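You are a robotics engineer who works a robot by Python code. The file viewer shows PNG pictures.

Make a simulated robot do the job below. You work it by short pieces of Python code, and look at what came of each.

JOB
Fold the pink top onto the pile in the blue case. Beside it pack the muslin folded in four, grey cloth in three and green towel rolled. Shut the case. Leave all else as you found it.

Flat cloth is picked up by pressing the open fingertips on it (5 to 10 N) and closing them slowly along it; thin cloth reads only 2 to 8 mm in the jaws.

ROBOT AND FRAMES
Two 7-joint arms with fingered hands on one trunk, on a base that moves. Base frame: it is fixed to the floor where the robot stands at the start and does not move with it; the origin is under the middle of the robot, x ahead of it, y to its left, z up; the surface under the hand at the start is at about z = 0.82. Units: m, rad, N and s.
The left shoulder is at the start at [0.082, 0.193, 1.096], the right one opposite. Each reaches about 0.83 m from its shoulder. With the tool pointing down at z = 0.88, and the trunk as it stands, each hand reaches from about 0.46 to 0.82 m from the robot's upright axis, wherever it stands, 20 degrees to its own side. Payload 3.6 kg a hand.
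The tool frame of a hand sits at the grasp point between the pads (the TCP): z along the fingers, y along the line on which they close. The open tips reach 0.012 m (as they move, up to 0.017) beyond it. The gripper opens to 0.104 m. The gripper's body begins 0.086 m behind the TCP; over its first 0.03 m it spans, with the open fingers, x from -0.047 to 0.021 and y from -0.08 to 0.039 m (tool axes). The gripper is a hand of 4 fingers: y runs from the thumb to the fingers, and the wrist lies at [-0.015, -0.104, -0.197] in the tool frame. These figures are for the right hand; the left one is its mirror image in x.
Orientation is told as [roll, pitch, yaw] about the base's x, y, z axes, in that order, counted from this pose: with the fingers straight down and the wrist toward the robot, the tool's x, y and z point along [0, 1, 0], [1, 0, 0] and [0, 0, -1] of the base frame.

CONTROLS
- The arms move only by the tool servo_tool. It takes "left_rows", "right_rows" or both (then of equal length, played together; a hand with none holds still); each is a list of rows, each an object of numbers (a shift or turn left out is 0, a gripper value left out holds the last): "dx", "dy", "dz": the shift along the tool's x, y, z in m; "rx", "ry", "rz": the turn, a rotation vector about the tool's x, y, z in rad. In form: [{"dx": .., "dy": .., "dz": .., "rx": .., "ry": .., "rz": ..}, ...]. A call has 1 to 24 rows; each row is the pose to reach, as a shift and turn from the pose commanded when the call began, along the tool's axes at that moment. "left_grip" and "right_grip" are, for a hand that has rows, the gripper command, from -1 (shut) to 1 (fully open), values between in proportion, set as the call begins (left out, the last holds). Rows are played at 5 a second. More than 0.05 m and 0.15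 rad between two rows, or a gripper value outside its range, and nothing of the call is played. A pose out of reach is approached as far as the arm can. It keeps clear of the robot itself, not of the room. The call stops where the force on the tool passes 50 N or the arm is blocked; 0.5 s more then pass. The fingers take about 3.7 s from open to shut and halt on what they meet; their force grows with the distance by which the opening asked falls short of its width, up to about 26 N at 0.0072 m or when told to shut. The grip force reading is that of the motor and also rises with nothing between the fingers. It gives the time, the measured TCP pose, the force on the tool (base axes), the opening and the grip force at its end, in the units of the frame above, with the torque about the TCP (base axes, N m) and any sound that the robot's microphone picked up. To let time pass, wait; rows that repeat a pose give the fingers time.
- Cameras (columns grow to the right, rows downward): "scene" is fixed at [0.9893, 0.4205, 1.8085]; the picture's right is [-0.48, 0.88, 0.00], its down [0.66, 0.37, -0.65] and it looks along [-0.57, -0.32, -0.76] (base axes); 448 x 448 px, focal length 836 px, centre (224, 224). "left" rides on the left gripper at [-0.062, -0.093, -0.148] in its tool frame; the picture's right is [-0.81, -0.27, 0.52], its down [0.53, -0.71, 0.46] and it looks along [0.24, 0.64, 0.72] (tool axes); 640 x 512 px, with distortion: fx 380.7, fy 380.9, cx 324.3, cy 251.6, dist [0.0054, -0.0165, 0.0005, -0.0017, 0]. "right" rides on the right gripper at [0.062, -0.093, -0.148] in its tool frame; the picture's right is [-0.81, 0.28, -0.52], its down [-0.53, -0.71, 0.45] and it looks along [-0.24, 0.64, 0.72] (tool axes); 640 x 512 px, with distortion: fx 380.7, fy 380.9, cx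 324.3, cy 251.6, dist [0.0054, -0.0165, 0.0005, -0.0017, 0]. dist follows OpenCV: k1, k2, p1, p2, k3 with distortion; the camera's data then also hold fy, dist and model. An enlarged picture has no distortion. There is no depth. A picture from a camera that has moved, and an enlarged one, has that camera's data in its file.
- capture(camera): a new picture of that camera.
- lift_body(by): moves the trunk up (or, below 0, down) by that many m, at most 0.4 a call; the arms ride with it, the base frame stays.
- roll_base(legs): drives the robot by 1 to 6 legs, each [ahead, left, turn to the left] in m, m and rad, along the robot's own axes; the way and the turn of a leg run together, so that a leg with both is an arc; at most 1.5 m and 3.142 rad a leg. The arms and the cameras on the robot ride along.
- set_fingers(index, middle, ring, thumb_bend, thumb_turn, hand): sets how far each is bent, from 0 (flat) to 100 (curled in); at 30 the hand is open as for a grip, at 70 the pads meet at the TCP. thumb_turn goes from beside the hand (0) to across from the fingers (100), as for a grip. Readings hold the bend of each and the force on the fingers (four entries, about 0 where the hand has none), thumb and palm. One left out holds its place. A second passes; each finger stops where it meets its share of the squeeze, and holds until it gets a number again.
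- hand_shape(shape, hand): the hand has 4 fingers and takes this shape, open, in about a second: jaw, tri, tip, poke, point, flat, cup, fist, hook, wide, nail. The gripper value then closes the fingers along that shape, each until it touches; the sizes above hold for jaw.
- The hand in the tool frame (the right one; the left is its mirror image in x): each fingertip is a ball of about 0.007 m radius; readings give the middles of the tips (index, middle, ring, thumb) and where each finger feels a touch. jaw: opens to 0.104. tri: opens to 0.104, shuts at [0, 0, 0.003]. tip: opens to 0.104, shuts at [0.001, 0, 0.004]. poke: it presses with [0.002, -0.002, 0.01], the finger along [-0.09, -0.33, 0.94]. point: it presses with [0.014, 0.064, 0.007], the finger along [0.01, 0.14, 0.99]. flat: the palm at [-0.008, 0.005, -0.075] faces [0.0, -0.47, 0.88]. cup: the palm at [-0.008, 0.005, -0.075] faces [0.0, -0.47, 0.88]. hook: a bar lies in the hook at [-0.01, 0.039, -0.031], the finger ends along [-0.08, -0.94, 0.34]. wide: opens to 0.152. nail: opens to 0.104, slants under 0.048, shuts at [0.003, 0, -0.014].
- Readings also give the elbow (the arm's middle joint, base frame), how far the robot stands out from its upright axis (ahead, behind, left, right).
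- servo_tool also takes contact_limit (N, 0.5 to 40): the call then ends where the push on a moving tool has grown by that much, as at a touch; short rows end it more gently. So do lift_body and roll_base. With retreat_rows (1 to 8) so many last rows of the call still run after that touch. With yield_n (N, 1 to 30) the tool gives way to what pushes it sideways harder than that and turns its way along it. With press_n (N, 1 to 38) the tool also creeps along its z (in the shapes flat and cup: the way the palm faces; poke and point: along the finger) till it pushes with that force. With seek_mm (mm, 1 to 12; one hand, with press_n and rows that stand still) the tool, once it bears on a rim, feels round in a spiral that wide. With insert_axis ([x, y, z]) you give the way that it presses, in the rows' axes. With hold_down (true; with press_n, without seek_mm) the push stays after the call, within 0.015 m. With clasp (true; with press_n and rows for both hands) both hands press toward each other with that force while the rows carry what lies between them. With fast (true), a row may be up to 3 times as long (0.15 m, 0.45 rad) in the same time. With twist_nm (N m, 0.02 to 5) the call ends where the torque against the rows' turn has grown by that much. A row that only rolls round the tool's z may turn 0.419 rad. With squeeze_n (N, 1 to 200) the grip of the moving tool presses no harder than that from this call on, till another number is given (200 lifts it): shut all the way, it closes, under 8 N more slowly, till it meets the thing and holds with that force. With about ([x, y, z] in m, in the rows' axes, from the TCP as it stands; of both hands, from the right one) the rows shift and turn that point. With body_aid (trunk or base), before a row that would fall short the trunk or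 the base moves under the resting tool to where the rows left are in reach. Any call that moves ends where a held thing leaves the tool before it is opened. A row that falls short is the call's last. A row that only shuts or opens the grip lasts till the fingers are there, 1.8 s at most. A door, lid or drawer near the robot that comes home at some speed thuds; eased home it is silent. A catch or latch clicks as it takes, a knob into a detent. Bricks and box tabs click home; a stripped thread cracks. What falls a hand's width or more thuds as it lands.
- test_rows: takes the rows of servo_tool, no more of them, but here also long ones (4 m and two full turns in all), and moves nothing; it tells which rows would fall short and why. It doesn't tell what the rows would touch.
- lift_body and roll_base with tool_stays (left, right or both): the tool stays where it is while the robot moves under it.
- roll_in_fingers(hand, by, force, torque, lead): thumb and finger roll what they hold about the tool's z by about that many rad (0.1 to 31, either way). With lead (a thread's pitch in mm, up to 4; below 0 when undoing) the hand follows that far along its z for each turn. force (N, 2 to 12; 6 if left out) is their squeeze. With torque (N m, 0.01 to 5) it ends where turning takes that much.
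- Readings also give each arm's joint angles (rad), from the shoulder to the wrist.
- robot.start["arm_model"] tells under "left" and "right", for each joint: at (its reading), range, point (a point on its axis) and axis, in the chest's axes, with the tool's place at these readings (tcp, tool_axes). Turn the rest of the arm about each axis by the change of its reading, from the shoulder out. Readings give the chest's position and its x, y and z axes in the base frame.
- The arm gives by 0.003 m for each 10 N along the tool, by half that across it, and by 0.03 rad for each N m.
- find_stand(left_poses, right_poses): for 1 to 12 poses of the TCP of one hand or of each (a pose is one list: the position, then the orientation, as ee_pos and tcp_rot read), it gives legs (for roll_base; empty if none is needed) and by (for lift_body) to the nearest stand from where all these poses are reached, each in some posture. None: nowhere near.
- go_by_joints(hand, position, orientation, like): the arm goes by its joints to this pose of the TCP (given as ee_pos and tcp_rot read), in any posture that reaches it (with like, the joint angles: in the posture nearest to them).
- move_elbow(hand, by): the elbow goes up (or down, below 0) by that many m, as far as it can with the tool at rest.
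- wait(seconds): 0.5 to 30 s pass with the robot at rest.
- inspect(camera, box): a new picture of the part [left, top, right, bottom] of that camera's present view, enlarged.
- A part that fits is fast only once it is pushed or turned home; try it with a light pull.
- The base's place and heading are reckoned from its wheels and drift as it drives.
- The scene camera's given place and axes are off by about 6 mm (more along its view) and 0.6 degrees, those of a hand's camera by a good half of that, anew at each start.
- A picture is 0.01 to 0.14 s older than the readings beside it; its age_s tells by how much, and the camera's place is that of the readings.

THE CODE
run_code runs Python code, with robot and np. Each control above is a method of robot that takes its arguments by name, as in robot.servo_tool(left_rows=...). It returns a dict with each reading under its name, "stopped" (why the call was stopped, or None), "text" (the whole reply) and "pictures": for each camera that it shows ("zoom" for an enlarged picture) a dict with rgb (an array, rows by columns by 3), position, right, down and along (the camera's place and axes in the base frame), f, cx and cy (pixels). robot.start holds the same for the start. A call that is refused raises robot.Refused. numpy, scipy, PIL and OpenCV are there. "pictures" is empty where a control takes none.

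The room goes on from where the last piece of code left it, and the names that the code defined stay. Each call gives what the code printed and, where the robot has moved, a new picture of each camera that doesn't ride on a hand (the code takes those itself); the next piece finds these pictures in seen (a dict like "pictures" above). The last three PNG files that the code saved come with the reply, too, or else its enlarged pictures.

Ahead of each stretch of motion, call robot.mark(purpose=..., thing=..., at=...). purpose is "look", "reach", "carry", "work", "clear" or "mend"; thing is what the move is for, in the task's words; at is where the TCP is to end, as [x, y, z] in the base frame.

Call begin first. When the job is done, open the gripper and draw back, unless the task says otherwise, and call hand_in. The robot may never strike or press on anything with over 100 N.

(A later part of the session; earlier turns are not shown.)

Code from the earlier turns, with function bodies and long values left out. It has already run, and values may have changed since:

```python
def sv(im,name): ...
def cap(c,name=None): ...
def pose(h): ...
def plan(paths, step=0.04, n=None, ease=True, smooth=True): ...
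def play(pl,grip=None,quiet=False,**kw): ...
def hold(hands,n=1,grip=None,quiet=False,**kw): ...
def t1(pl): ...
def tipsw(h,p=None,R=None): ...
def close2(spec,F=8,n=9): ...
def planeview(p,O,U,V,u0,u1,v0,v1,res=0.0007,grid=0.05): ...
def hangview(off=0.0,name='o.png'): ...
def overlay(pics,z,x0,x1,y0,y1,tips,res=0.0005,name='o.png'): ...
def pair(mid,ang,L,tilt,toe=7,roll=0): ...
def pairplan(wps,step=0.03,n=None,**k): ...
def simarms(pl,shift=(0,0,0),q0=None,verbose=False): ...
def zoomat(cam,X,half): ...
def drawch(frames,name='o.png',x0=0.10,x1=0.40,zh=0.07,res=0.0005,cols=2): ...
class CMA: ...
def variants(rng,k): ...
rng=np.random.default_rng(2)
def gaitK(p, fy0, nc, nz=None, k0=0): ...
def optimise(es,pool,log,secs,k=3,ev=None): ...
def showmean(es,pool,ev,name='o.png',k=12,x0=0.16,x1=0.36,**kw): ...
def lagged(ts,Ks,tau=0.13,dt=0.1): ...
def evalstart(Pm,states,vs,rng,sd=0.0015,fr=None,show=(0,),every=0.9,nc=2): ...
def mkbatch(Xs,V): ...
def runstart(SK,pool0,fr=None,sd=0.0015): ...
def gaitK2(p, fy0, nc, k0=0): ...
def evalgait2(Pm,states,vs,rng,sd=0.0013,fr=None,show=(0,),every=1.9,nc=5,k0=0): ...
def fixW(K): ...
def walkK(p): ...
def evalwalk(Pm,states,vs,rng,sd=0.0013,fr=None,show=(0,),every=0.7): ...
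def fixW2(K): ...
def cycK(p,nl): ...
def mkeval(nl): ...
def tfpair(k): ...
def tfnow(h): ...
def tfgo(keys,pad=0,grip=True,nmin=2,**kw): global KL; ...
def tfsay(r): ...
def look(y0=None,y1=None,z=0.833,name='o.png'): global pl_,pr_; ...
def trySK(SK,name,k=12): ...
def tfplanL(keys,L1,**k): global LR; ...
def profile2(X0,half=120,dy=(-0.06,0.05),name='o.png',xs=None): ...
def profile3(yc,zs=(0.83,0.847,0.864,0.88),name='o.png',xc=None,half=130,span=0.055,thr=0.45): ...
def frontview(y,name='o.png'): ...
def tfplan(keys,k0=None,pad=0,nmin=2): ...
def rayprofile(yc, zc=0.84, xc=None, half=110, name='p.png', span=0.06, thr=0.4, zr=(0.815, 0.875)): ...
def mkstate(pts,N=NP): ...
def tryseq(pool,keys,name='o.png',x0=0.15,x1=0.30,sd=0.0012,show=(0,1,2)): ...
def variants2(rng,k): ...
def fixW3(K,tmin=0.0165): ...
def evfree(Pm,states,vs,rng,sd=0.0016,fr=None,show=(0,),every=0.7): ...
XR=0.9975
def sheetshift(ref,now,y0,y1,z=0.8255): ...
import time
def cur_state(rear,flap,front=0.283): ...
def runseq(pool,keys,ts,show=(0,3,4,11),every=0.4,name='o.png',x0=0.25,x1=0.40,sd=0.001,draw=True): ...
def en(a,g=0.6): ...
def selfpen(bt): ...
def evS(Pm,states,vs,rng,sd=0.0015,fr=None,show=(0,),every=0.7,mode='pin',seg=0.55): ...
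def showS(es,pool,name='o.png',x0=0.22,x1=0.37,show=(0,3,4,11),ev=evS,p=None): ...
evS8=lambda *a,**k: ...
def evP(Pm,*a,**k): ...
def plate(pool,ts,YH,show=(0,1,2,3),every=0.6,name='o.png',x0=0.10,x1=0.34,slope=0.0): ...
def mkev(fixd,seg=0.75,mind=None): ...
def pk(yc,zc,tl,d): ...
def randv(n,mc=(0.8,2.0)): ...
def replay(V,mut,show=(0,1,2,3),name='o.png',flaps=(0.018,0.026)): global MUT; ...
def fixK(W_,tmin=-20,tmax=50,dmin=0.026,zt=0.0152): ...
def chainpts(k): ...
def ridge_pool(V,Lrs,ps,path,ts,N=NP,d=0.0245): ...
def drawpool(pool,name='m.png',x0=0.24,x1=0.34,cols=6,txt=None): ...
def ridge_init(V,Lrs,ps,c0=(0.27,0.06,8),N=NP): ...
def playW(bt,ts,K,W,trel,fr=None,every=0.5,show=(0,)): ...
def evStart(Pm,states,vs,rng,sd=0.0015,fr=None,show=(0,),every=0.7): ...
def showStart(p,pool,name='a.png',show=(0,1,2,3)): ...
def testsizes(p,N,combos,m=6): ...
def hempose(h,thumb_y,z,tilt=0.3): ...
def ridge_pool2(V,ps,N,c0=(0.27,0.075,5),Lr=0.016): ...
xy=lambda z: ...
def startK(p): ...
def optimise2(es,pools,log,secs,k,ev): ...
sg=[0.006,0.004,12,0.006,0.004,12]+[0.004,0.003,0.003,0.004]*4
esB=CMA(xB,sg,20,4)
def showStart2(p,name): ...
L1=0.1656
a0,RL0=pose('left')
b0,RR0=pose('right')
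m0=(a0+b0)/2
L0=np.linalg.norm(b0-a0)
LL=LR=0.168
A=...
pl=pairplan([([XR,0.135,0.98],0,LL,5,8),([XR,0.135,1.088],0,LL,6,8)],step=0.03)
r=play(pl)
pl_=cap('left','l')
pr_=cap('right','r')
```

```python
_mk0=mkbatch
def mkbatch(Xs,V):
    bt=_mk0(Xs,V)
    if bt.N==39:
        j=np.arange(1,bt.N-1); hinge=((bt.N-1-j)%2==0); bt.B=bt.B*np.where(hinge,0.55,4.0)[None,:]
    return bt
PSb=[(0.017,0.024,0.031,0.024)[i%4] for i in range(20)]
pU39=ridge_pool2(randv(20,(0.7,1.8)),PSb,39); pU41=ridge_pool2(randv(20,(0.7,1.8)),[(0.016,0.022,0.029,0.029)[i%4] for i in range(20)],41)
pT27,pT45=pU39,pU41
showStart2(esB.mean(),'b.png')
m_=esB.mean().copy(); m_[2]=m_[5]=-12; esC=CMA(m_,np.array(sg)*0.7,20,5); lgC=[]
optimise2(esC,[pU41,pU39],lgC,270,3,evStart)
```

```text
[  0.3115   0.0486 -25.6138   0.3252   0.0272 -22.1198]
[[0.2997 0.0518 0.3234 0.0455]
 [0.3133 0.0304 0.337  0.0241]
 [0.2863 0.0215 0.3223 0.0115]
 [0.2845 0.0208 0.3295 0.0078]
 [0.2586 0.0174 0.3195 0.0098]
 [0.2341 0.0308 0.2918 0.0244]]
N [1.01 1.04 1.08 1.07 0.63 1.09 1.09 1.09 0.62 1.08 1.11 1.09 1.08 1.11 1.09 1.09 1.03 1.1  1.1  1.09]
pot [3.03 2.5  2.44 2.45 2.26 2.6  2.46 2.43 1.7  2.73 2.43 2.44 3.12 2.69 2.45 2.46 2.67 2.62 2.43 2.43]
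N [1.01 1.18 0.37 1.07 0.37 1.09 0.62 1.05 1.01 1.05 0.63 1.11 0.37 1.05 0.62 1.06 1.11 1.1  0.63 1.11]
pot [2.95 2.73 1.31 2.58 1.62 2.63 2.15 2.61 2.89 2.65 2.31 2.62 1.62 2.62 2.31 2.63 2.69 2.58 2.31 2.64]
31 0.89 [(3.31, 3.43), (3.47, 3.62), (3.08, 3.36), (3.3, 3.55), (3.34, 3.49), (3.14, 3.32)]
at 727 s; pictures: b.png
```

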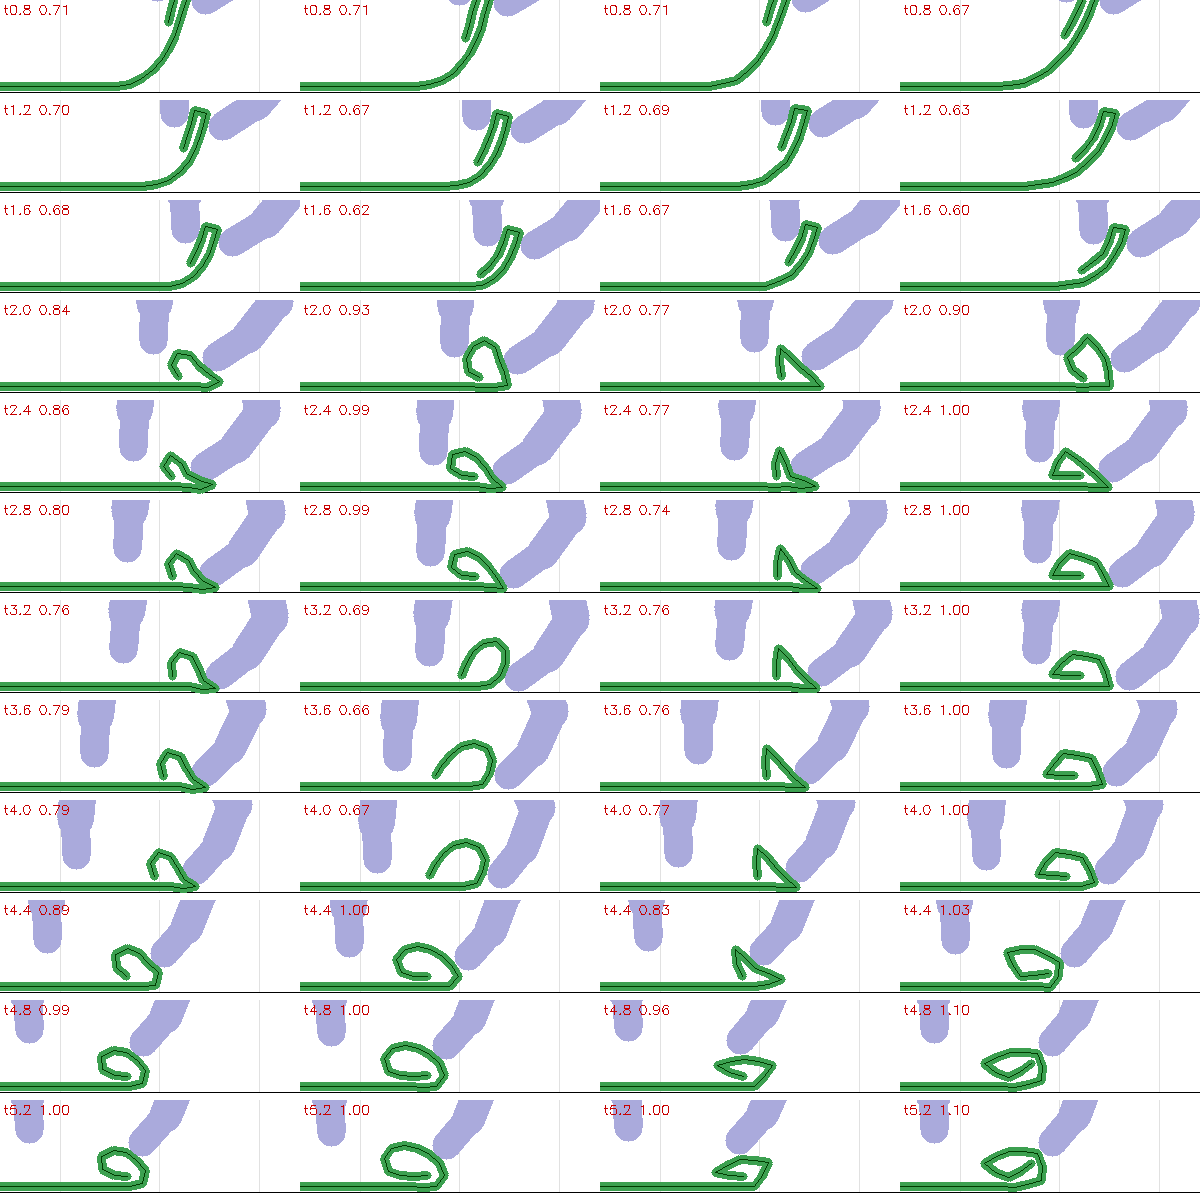

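```python
optimise2(esC,[pU41,pU39],lgC,260,4,evStart); showStart2(esC.mean(),'a.png')
```

```text
58 0.49 [(3.47, 3.56), (3.35, 3.55), (3.44, 3.49), (3.38, 3.43), (3.45, 3.51), (3.49, 3.54)]
[  0.311    0.0437 -22.5548   0.3198   0.0254 -16.6566]
[[0.2991 0.0469 0.3228 0.0405]
 [0.308  0.0285 0.3317 0.0222]
 [0.2896 0.0162 0.3236 0.0151]
 [0.2824 0.0189 0.3283 0.0095]
 [0.2691 0.0188 0.3263 0.0078]
 [0.245  0.0276 0.2997 0.0237]]
N [1.12 1.12 1.08 1.07 1.1  1.09 1.06 1.06 1.07 0.93 1.07 1.08 1.16 1.07 1.07 1.08 1.08 1.08 1.06 1.11]
pot [3.06 2.75 2.43 2.45 2.96 2.7  2.41 2.41 2.92 2.36 2.46 2.43 3.21 2.71 2.44 2.35 2.96 2.74 2.43 2.43]
N [1.14 1.11 0.62 1.04 1.1  1.04 1.08 1.04 1.33 1.   1.08 1.06 1.15 1.05 1.1  1.05 1.2  1.06 1.09 1.05]
pot [2.91 2.74 1.67 2.61 2.75 2.69 2.29 2.61 3.08 2.64 2.31 2.63 2.73 2.64 2.26 2.65 2.92 2.67 2.27 2.69]
at 727 s; pictures: a.png
```

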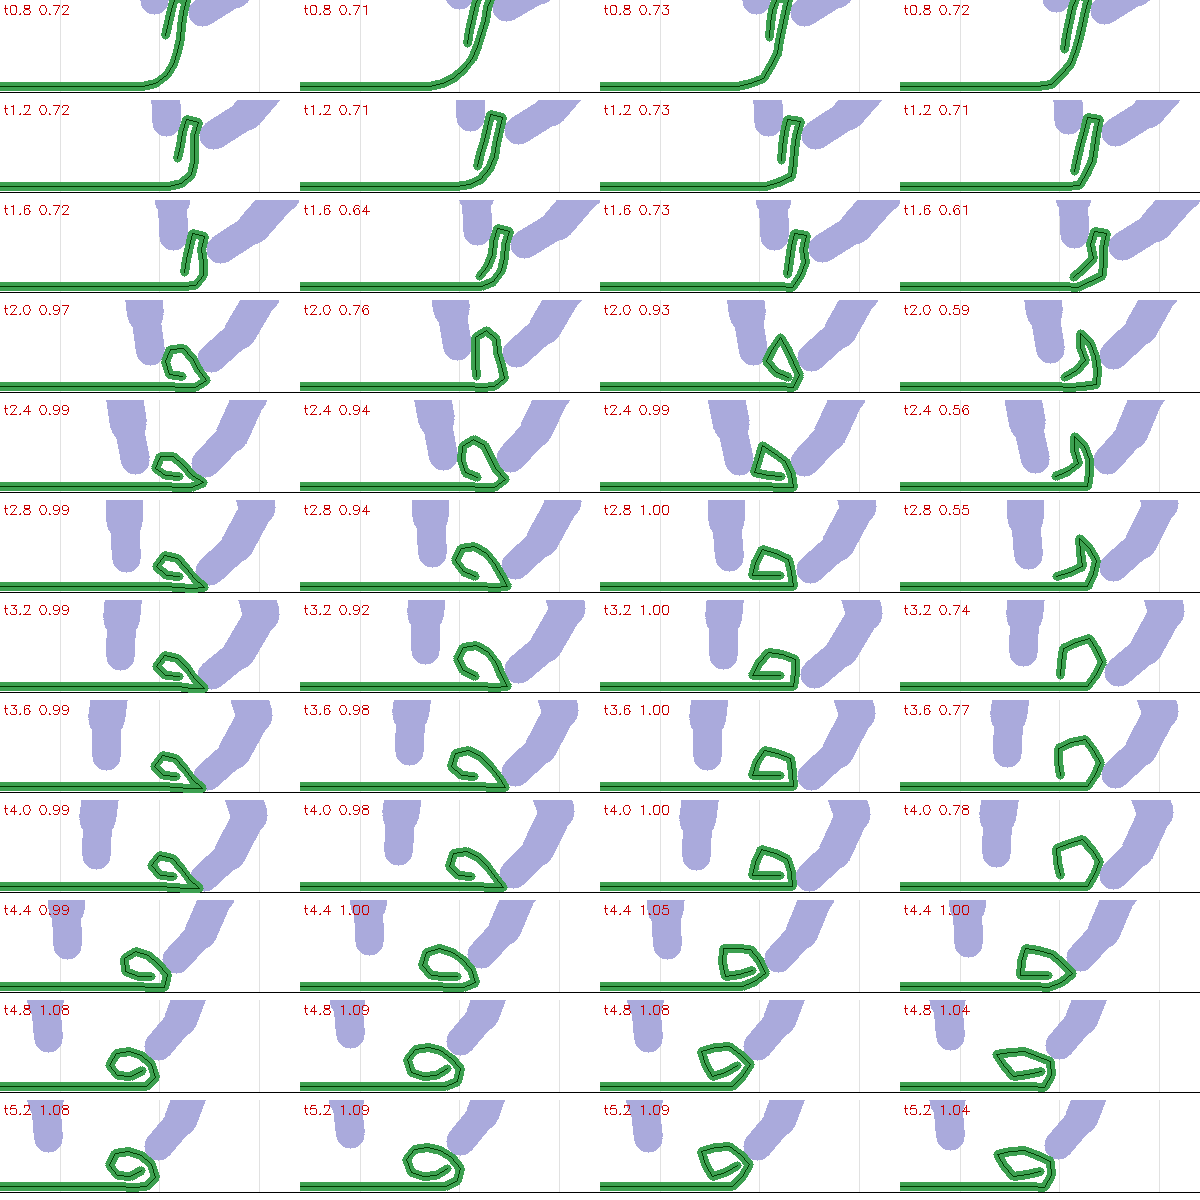

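```python
pl=pairplan([([XR,0.120,1.066],0,LL,6,8),([XR,0.165,1.036],0,LL,6,8),([XR,0.245,0.968],0,LL,2,8),([XR,0.315,0.900],0,LL,-5,8),([XR,0.343,0.867],0,LL,-10,8)],step=0.026)
print(t1(pl)); simarms(pl)
robot.mark(purpose='work',thing='green towel',at=[0.9135,0.35,0.851])
r=play(pl,quiet=True); tfsay(r)
KL=np.array(pk(0.343,0.041,-10,0.0152))
look(z=0.835,y0=0.20,y1=0.40,name='a.png'); sv(np.hstack([en(pl_['rgb'],0.8),en(pr_['rgb'],0.8)]),'raw.png')
pts=rayprofile(0.33,zc=0.845,half=130,span=0.06,name='p.png')
```

```text
['every row is in reach']
   left err 0.000 clear[case,tub,table] [0.11  0.503 0.178] elbow end [0.75 0.02 1.07]
   right err 0.000 clear[case,tub,table] [0.444 0.145 0.172] elbow end [1.22 0.01 1.06]
t=733.8 stop=None
  left [0.3383 0.0435 0.3482 0.0396] tilt -10 F [1.2, 0.2, 0.2] w 0.0000 gf 25.7
  right [0.335  0.0437 0.3485 0.0408] tilt -9 F [-1.6, 0.6, 0.3] w 0.0000 gf 25.6
at 734 s; pictures: scene, a.png, raw.png, p.png
```

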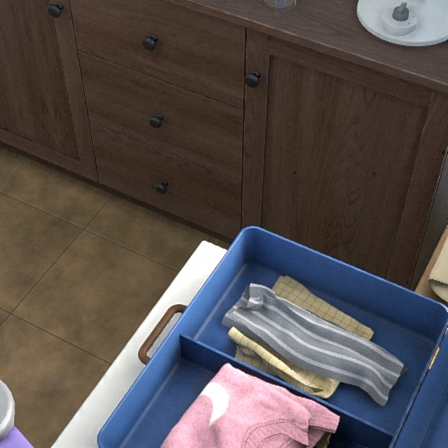

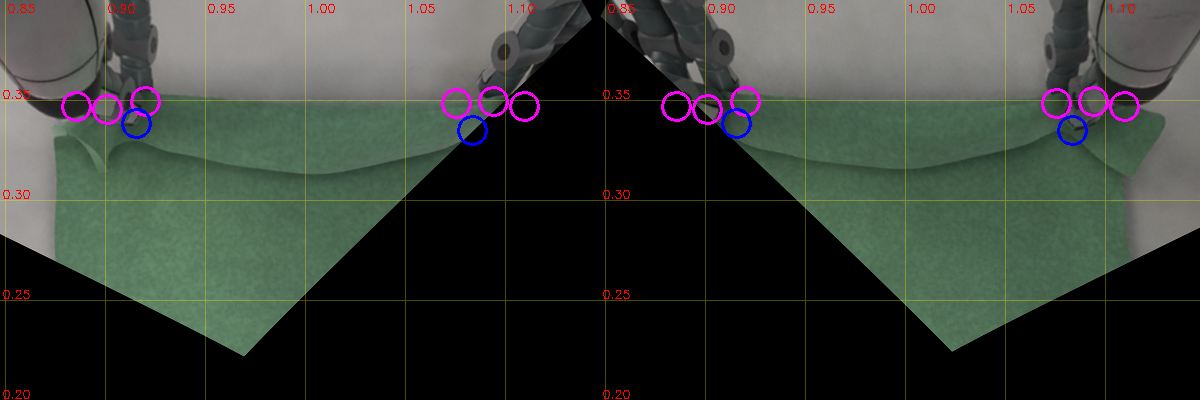

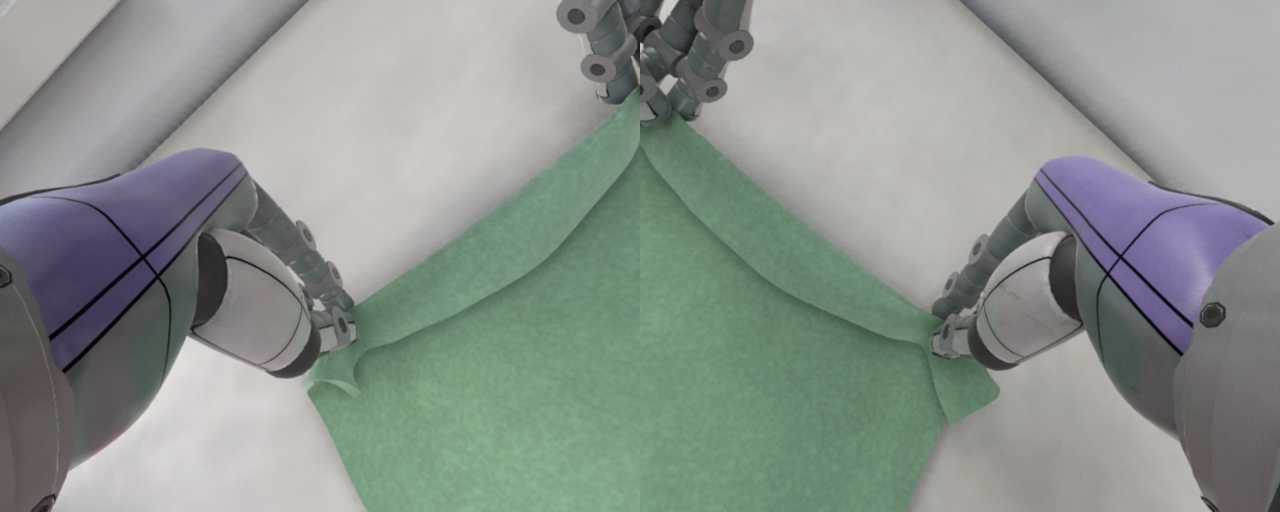

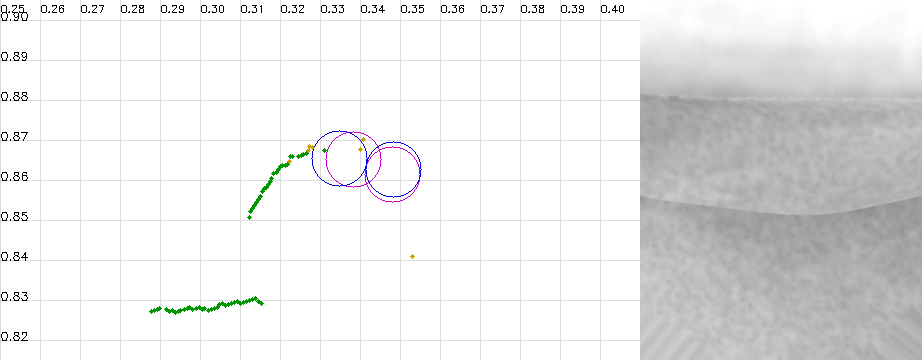

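```python
def arch_pool(V,As,N,c0=(0.343,0.041,-10)):
    n=len(V); ds=0.265/(N-1); Xs=[]; W=[]; sh=(N-1-np.arange(N))*ds; c=c0[0]+1j*c0[1]
    for a in As:
        it=int(np.argmin(np.abs(sh-a))); Zs=np.zeros(N,complex); q=c+0.001j
        for i in range(N):
            s_=(i-it)*ds
            if s_>=0: Zs[i]=q-0.018+0.018*np.exp(1j*(s_/0.018+0.5))-(0.018*np.exp(0.5j)-0.018)
            else:
                s_=-s_; Lv=q.imag-0.014; Zs[i]=q-1j*s_ if s_<Lv else (q.real-0.011+0.014j+0.011*np.exp(-1j*(s_-Lv)/0.011) if s_<Lv+0.0173 else q.real-0.011-(s_-Lv-0.0173)+0.003j)
        Xs.append(np.c_[Zs.real,Zs.imag]); W.append(([it],np.array([0.001j])))
    bt=mkbatch(Xs,V); K=np.array(pk(*c0,0.0245)); Kf=np.array(pk(*c0,0.14)); playW(bt,[0,1.2],np.array([[Kf,Kf]]*n),W,9)
    return [((bt.X(b),K,W[b]),V[b]) for b in range(n)]
V=randv(12); 
for i,v in enumerate(V): v['c']=(0.011,0.013,0.015,0.018)[i%4]
pa=arch_pool(V,[(0.028,0.035,0.042)[i//4] for i in range(12)],39)
print([np.round(p[0][0][-1]+[0,0.8217],3) for p in pa]); print([round(p[0][0][:,1].max()+0.8217+0.0027,3) for p in pa])
drawch([(p[0][0],[],'%.3f'%p[1]['c']) for p in pa],'m.png',x0=0.27,x1=0.37,zh=0.07,cols=4)
```

```text
[array([0.333, 0.838]), array([0.327, 0.842]), array([0.321, 0.848]), array([0.316, 0.86 ]), array([0.33 , 0.838]), array([0.325, 0.841]), array([0.319, 0.846]), array([0.314, 0.853]), array([0.326, 0.83 ]), array([0.32, 0.83]), array([0.322, 0.83 ]), array([0.319, 0.832])]
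[np.float64(0.866), np.float64(0.866), np.float64(0.866), np.float64(0.867), np.float64(0.868), np.float64(0.869), np.float64(0.87), np.float64(0.87), np.float64(0.866), np.float64(0.866), np.float64(0.866), np.float64(0.866)]
at 734 s; pictures: m.png
```

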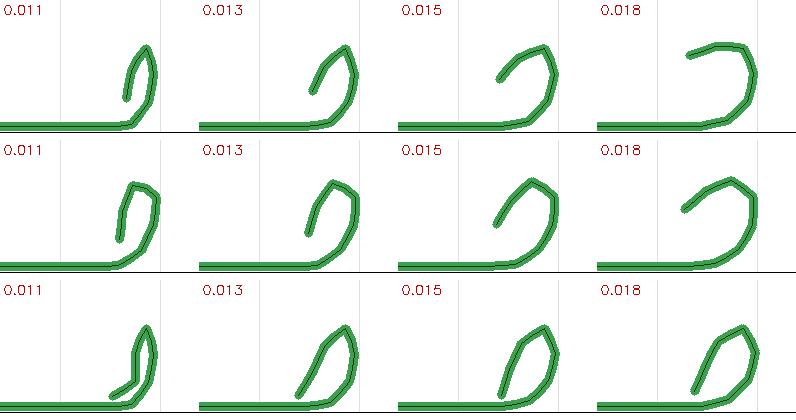

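```python
_cp0=chainpts; NOTH=None
def chainpts(k):
    C=_cp0(k)
    if NOTH is not None and len(NOTH)==len(C): C[NOTH,4:]+=0.3j
    return C
def evStart3(Pm,states,vs,rng,**k):
    global NOTH
    NOTH=np.array([v.get('noth',False) for _ in Pm for v in vs])
    try: return evStart(Pm,states,vs,rng,**k)
    finally: NOTH=None
def mkarch(N,n=24):
    V=randv(n,(0.7,1.8))
    for i,v in enumerate(V): v['c']=rng.uniform(0.012,0.0155); v['noth']=(i%2==0)
    return arch_pool(V,[0.035 if i%2==0 else (0.022,0.028)[(i//2)%2] for i in range(n)],N)
pV39=mkarch(39); pV41=mkarch(41)
x0=[0.355,0.030,-10, 0.365,0.022,-10, 0.370,0.014,0.020,0.036, 0.373,0.009,0.022,0.048, 0.366,0.010,0.020,0.058, 0.340,0.024,0.022,0.058]
esC=CMA(x0,np.array(sg)*0.7,20,5); lgC=[]
optimise2(esC,[pV41,pV39],lgC,280,4,evStart3)
```

```text
31 0.82 [(3.1, 3.24), (3.14, 3.46), (3.01, 3.25), (2.65, 3.27), (2.99, 3.21), (3.01, 3.15)]
at 734 s; pictures: none, as the robot has not moved
```

```python
optimise2(esC,[pV41,pV39],lgC,270,4,evStart3)
def showStart3(p,name,pools=None):
    F=[]; print(np.round(p[:6],4)); print(np.round(startK(p)[0],4))
    for pool in pools or (pV41,pV39):
        fr={}; sc,Mx,bt,Ks=evStart3([p],[q[0] for q in pool],[q[1] for q in pool],rng,fr=fr,show=(0,1),every=0.4); F+=[fr[0],fr[1]]
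        print('N',np.round(Mx[:,0],2)); print('pot',np.round(Mx[:,1],2))
    drawch([f[i] for i in range(1,len(F[0])-1) for f in F],name,x0=0.26,x1=0.41,zh=0.05,cols=4,res=0.0005)
showStart3(esC.mean(),'a.png')
```

```text
58 0.98 [(2.88, 3.13), (2.96, 3.17), (2.86, 3.07), (2.83, 3.06), (3.03, 3.12), (3.02, 3.19)]
[ 0.3826  0.0297 -7.9682  0.3673  0.0214  0.4914]
[[0.3705 0.0313 0.3948 0.028 ]
 [0.355  0.0213 0.3795 0.0215]
 [0.328  0.016  0.3665 0.0156]
 [0.3176 0.0211 0.368  0.0096]
 [0.2985 0.016  0.3603 0.0093]
 [0.2865 0.0191 0.3413 0.0275]]
N [1.07 1.07 1.07 1.09 1.08 1.06 1.06 1.1  1.07 0.6  1.07 1.07 1.01 0.61 1.06 1.07 1.06 1.06 1.08 0.62 1.06 0.62 1.04 0.63]
pot [2.73 3.15 2.52 2.92 2.69 3.02 2.58 2.94 2.5  1.33 2.47 2.93 2.32 1.39 2.67 2.84 2.68 2.89 2.68 1.87 2.6  1.42 2.45 1.98]
N [1.03 0.59 0.86 0.63 0.97 0.63 0.98 1.1  0.97 0.63 0.94 0.64 1.01 0.59 1.07 1.09 1.02 0.6  1.02 1.1  0.97 0.62 0.96 0.63]
pot [2.66 1.42 2.13 2.15 2.52 1.52 2.56 2.9  2.51 1.52 2.38 2.05 2.64 1.4  2.71 2.86 2.77 1.46 2.65 2.87 2.5  1.5  2.44 2.11]
at 734 s; pictures: a.png
```

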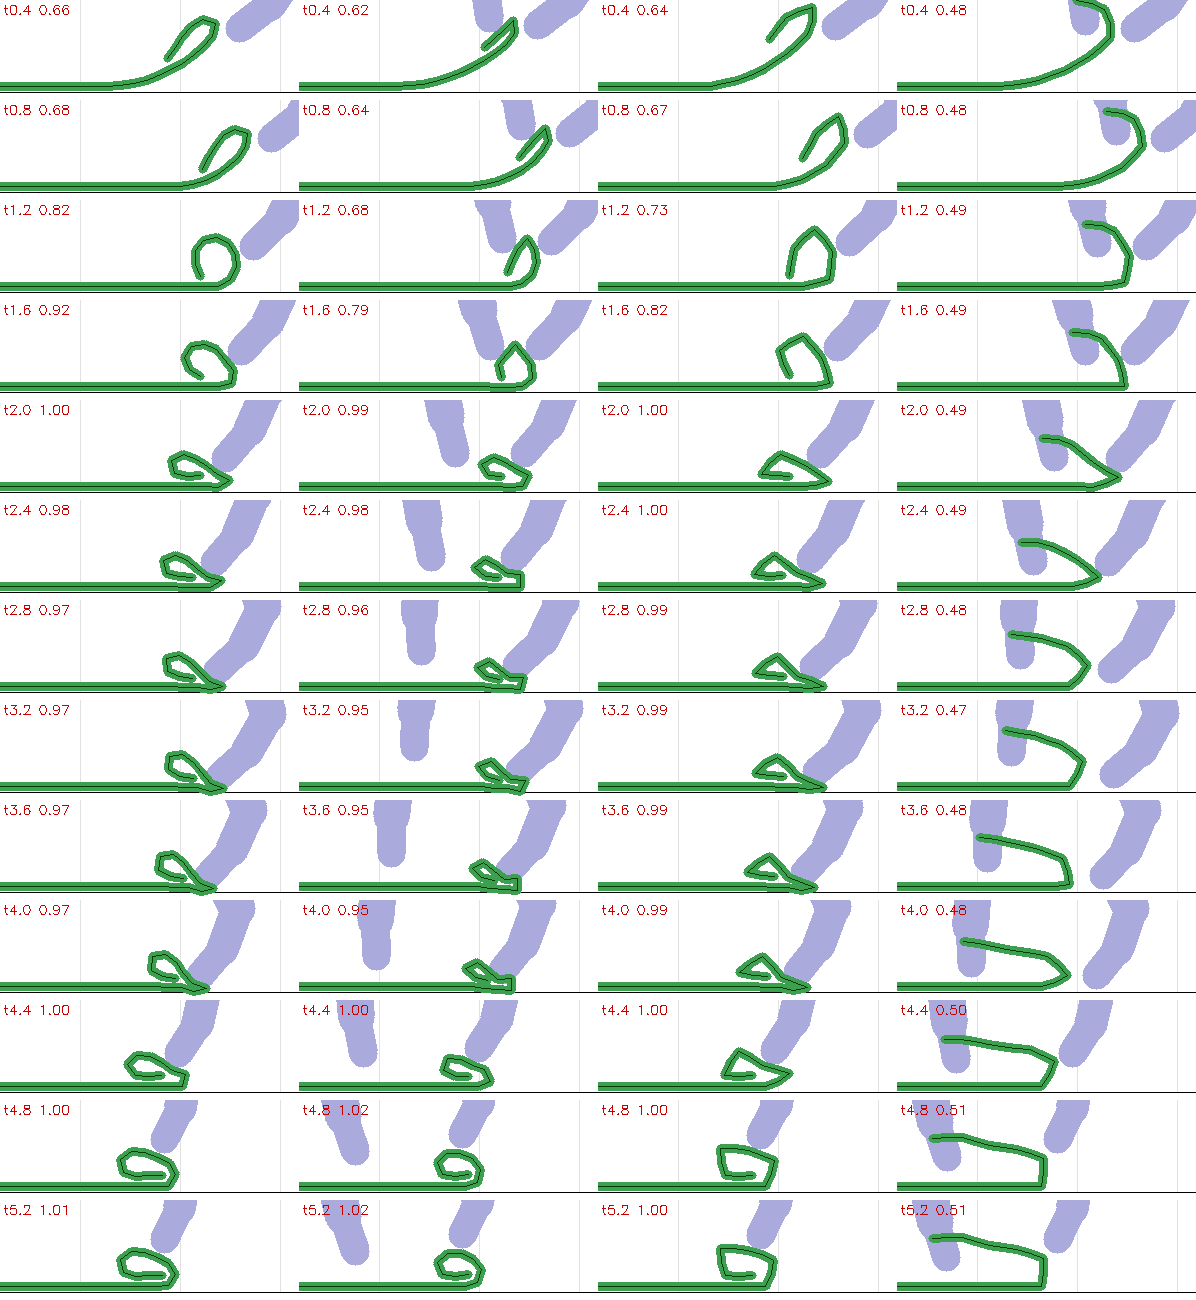

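```python
r=tfgo([pk(0.362,0.034,-8,0.0152),pk(0.378,0.0275,-5,0.0152)],grip=False,pad=1)
look(z=0.835,y0=0.24,y1=0.44,name='a.png'); sv(np.hstack([en(pl_['rgb'],0.8),en(pr_['rgb'],0.8)]),'raw.png')
pts=rayprofile(0.36,zc=0.84,half=110,span=0.05,name='p.png')
```

```text
t=735.2 stop=None
  left [0.3749 0.0298 0.3852 0.0275] tilt -1 F [0.6, 0.0, 0.0] w 0.0000 gf 25.9
  right [0.3692 0.0271 0.383  0.0261] tilt -2 F [-0.5, 0.7, 0.4] w 0.0000 gf 26.4
at 735 s; pictures: scene, a.png, raw.png, p.png
```

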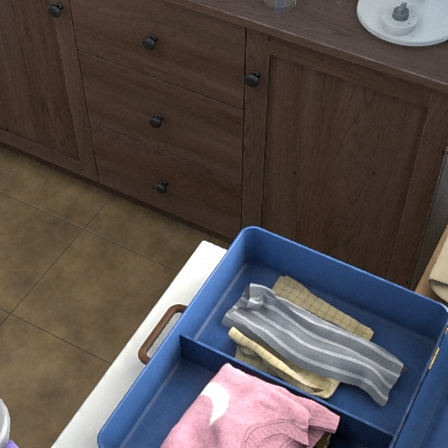

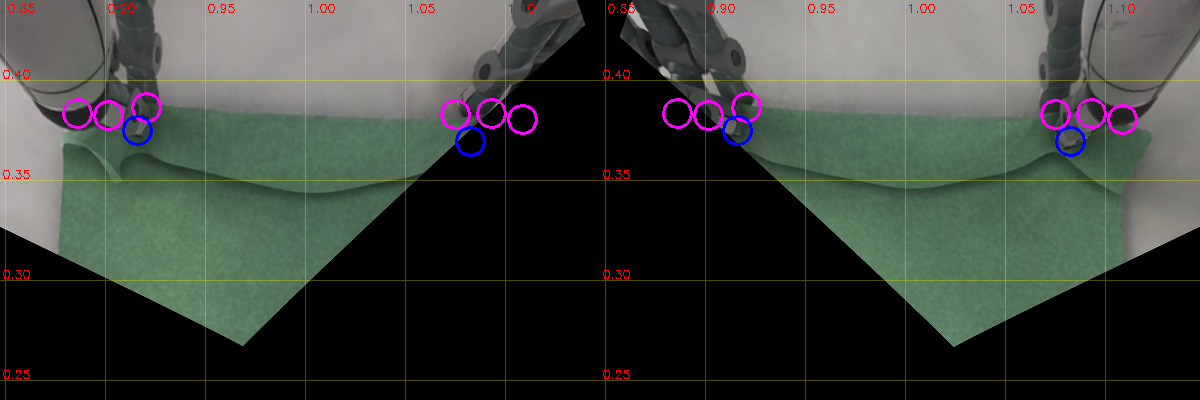

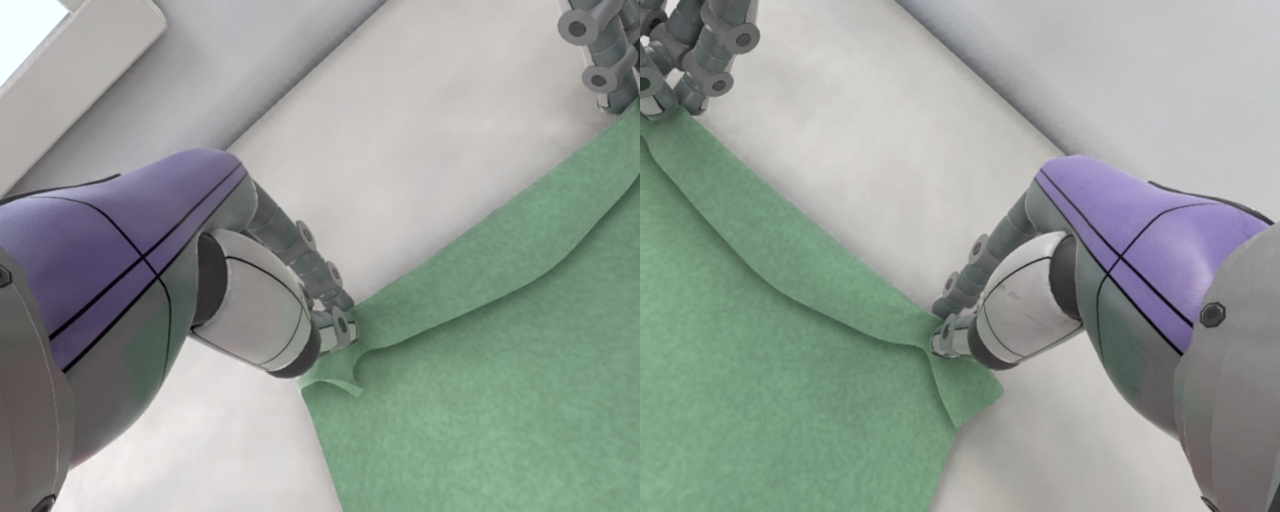

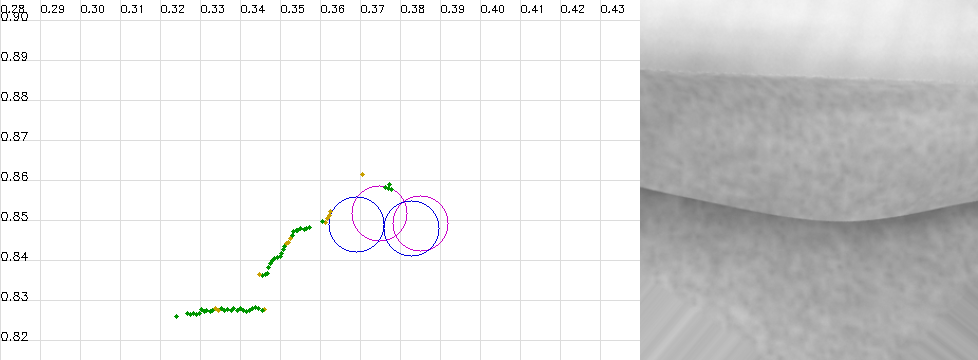

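```python
REF2=[pl_,pr_]
r=tfgo([pk(0.376,0.0205,3,0.0152),pk(0.366,0.0200,12,0.0152),pk(0.356,0.0215,20,0.0152)],grip=False,pad=1)
look(z=0.835,y0=0.24,y1=0.44,name='a.png'); sv(np.hstack([en(pl_['rgb'],0.8),en(pr_['rgb'],0.8)]),'raw.png')
pts=rayprofile(0.35,zc=0.838,half=110,span=0.045,name='p.png'); print(sheetshift(REF2,[pl_,pr_],0.29,0.32))
```

```text
t=736.7 stop=None
  left [0.3497 0.0226 0.3617 0.0243] tilt 24 F [0.3, 0.2, 0.5] w 0.0000 gf 26.4
  right [0.348  0.0177 0.3612 0.0232] tilt 24 F [-0.4, 1.0, 0.9] w 0.0000 gf 25.6
[(0.51, np.float64(0.0008), np.float64(-0.0076)), (0.56, np.float64(0.0012), np.float64(-0.0064))]
at 737 s; pictures: scene, a.png, raw.png, p.png
```

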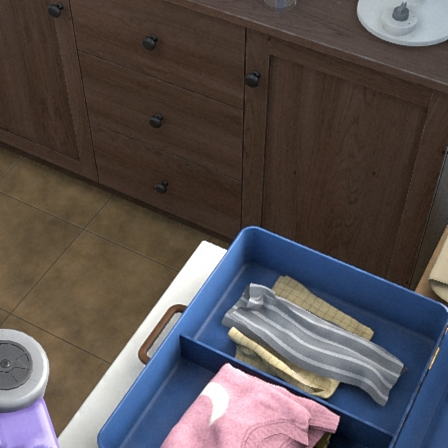

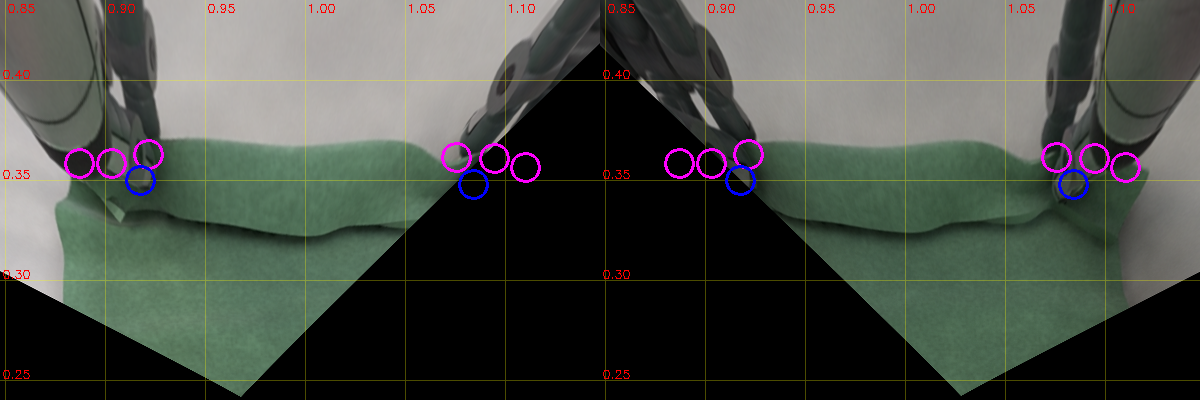

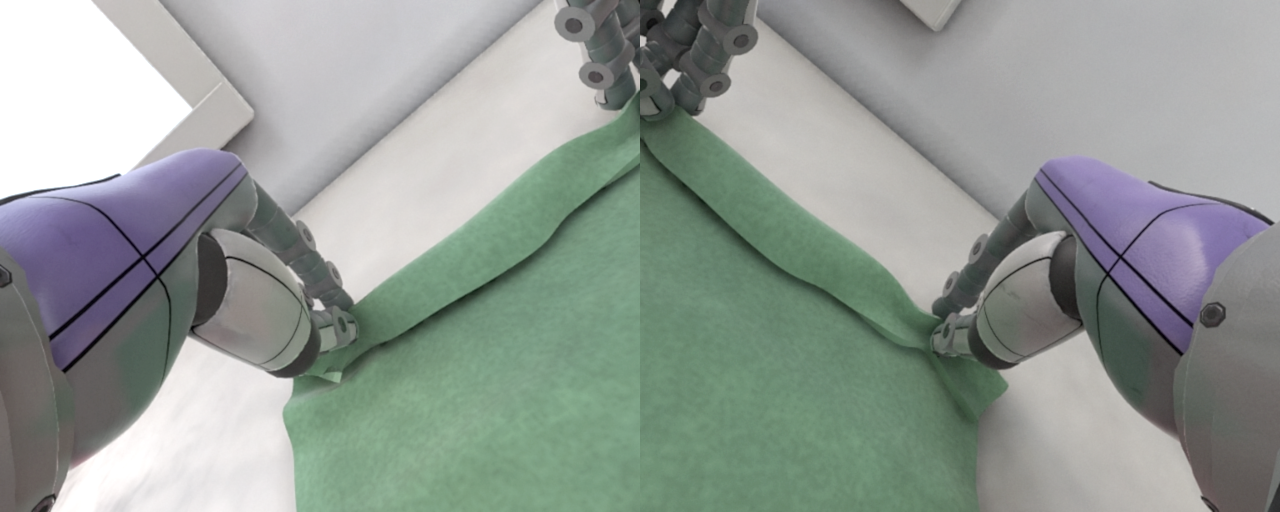

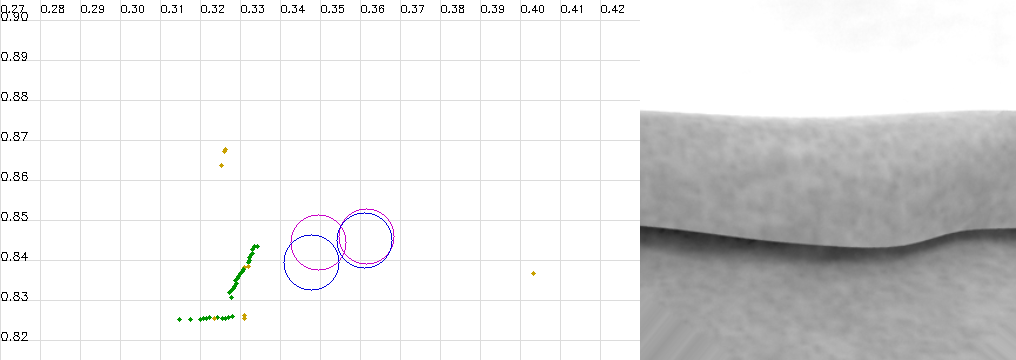

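```python
for keys in ([pk(0.356,0.028,35,0.0152),pk(0.357,0.029,52,0.0152)],[pk(0.345,0.028,35,0.0152),pk(0.335,0.029,52,0.0152)]):
    pl,w,k=tfplan(keys); print(t1(pl),len(pl['left'])); simarms(pl)
za=zoomat('left',[0.935,0.34,0.835],90); zb=zoomat('right',[1.06,0.34,0.835],90)
sv(np.hstack([en(za['rgb'],0.6),en(zb['rgb'],0.6)]),'a.png'); frontview(0.332,'c.png')
```

```text
['every row is in reach'] 6
   left err 0.000 clear[case,tub,table] [0.033 0.468 0.012] elbow end [ 0.67 -0.05  0.94]
   right err 0.000 clear[case,tub,table] [0.413 0.078 0.012] elbow end [ 1.3  -0.08  0.92]
['every row is in reach'] 6
   left err 0.000 clear[case,tub,table] [0.035 0.468 0.012] elbow end [ 0.65 -0.05  0.94]
   right err 0.000 clear[case,tub,table] [0.413 0.078 0.012] elbow end [ 1.32 -0.09  0.92]
at 737 s; pictures: scene, a.png, c.png
```

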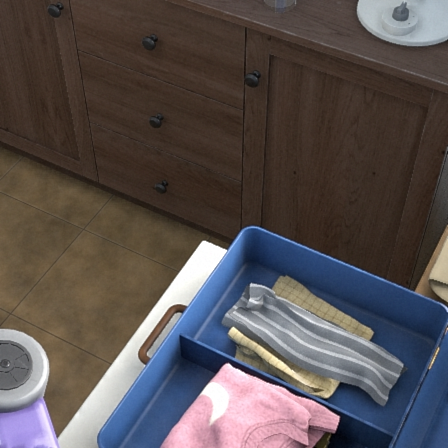

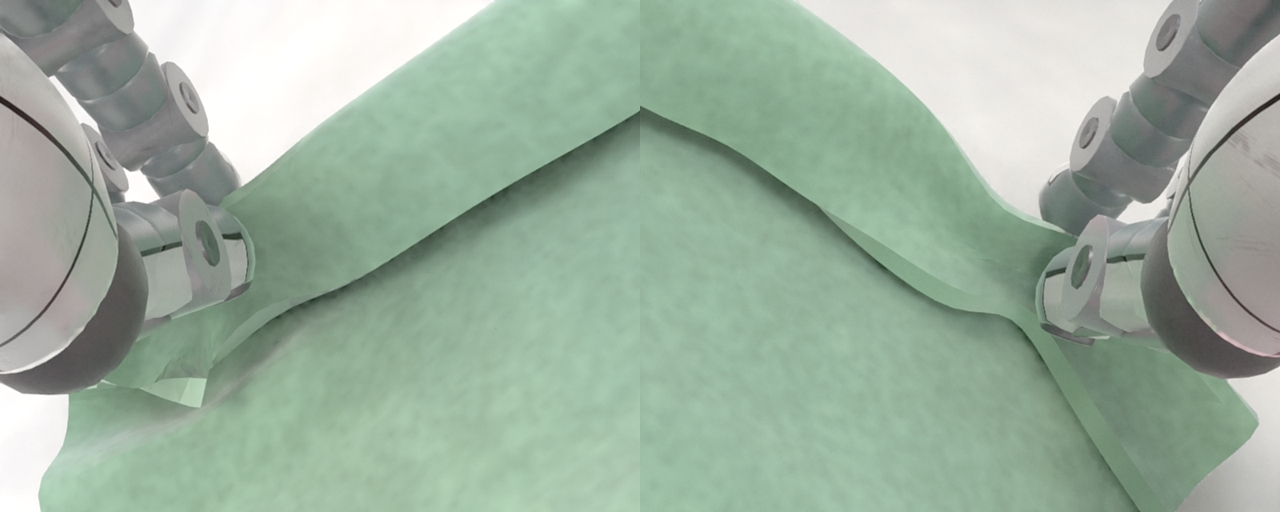

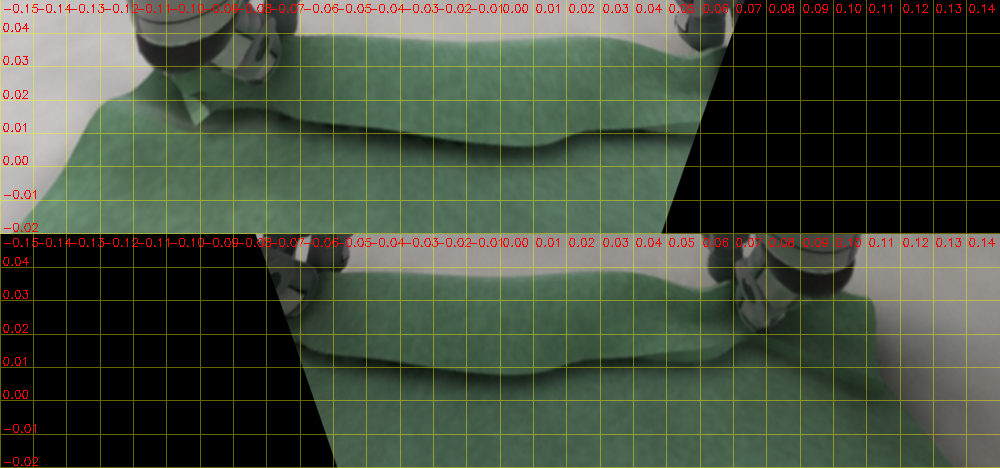

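```python
keys=[pk(0.358,0.032,33,0.0152),pk(0.358,0.036,51,0.0152)]
pl,w,k=tfplan(keys); simarms(pl)
r=tfgo(keys,grip=False,pad=1)
pl_=cap('left','l'); pr_=cap('right','r'); sv(np.hstack([en(pl_['rgb'],0.7),en(pr_['rgb'],0.7)]),'raw.png')
frontview(0.345,'c.png')
pts=rayprofile(0.35,zc=0.843,half=110,span=0.04,name='p.png')
```

```text
left err 0.000 clear[case,tub,table] [0.033 0.468 0.023] elbow end [ 0.66 -0.04  0.95]
   right err 0.000 clear[case,tub,table] [0.413 0.078 0.023] elbow end [ 1.31 -0.07  0.93]
t=738.4 stop=None
  left [0.3548 0.0346 0.3632 0.041 ] tilt 54 F [-0.6, 0.0, -0.4] w 0.0000 gf 26.0
  right [0.353  0.0282 0.3615 0.0394] tilt 54 F [0.1, 0.8, 1.1] w 0.0000 gf 25.6
at 738 s; pictures: scene, raw.png, c.png, p.png
```

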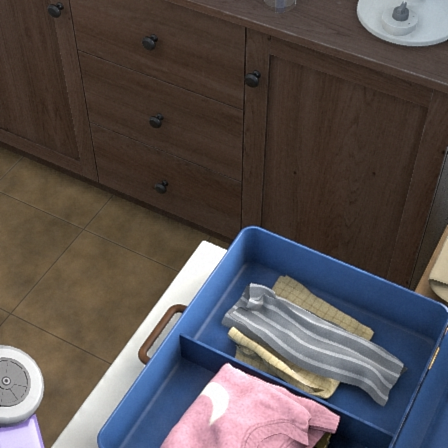

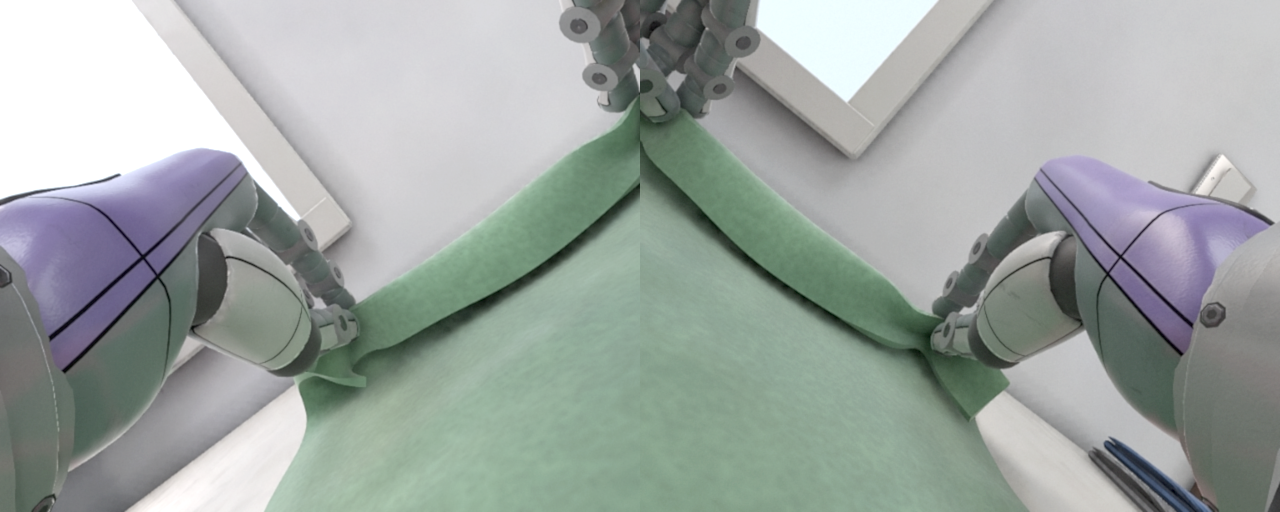

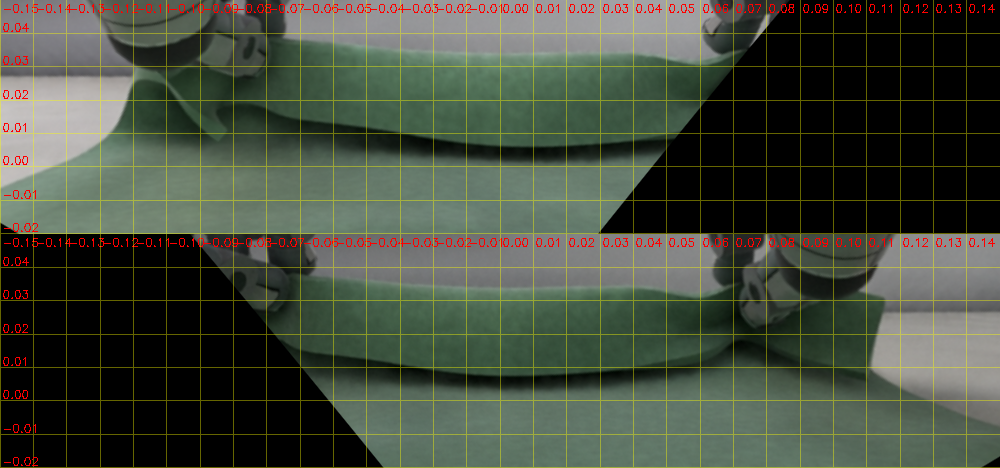

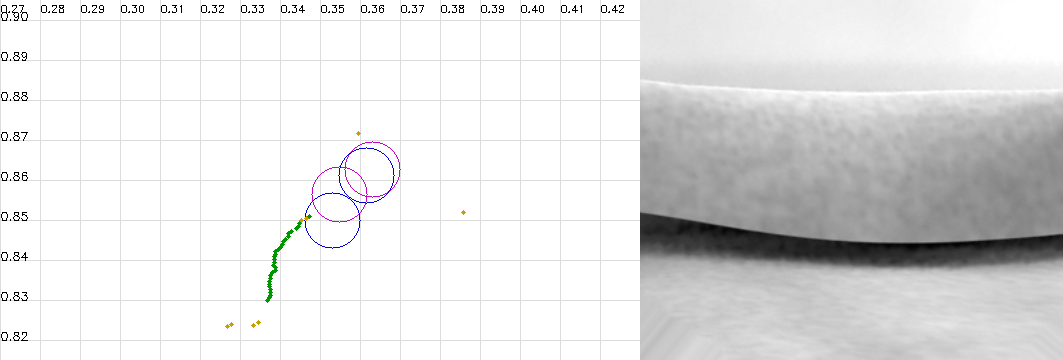

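```python
def mkarch2(N,n=20):
    V=randv(n,(0.6,1.5))
    for i,v in enumerate(V): v['c']=rng.uniform(0.012,0.015); v['noth']=True
    P_=arch_pool(V,[(0.035,0.035,0.028)[i%3] for i in range(n)],N,c0=(0.358,0.037,45))
    return P_
pW39=mkarch2(39); pW41=mkarch2(41)
print(np.round([p[0][0][-1]+[0,0.8217] for p in pW41[:9]],3).T)
def startK(p):
    p=np.array(p); A=[]; pen=0
    for y,z,tl in p[:6].reshape(2,3):
        k=np.array(pk(y,z,35,0.0225)); up=max(0,0.0205-z); k[[1,3]]+=up; A.append(k); pen+=up
    Bk=[]
    for i,(fy,fz) in enumerate(p[6:].reshape(-1,2)):
        d=min(0.036+0.015*i,0.062); f2=np.clip(fz,0.0078,0.05); t2=np.clip(0.018,f2-d*0.6,f2+d*0.3); pen+=abs(f2-fz); Bk.append([fy-np.sqrt(d*d-(t2-f2)**2),t2,fy,f2])
    return np.vstack([A,Bk]),pen
x0=[0.352,0.029,0, 0.340,0.023,0, 0.358,0.022, 0.366,0.010, 0.345,0.018, 0.325,0.027, 0.31,0.029]
esC=CMA(x0,[0.005,0.003,1,0.005,0.003,1]+[0.005,0.004]*5,20,5); lgC=[]
optimise2(esC,[pW41,pW39],lgC,270,4,evStart3)
```

```text
[[0.335 0.343 0.334 0.343 0.34  0.333 0.34  0.341 0.335]
 [0.837 0.832 0.849 0.832 0.833 0.851 0.834 0.833 0.847]]
25 1.03 [(2.94, 3.14), (2.74, 3.07), (3.24, 3.43), (2.97, 3.11), (2.91, 3.07), (3.05, 3.19)]
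at 738 s; pictures: none, as the robot has not moved
```

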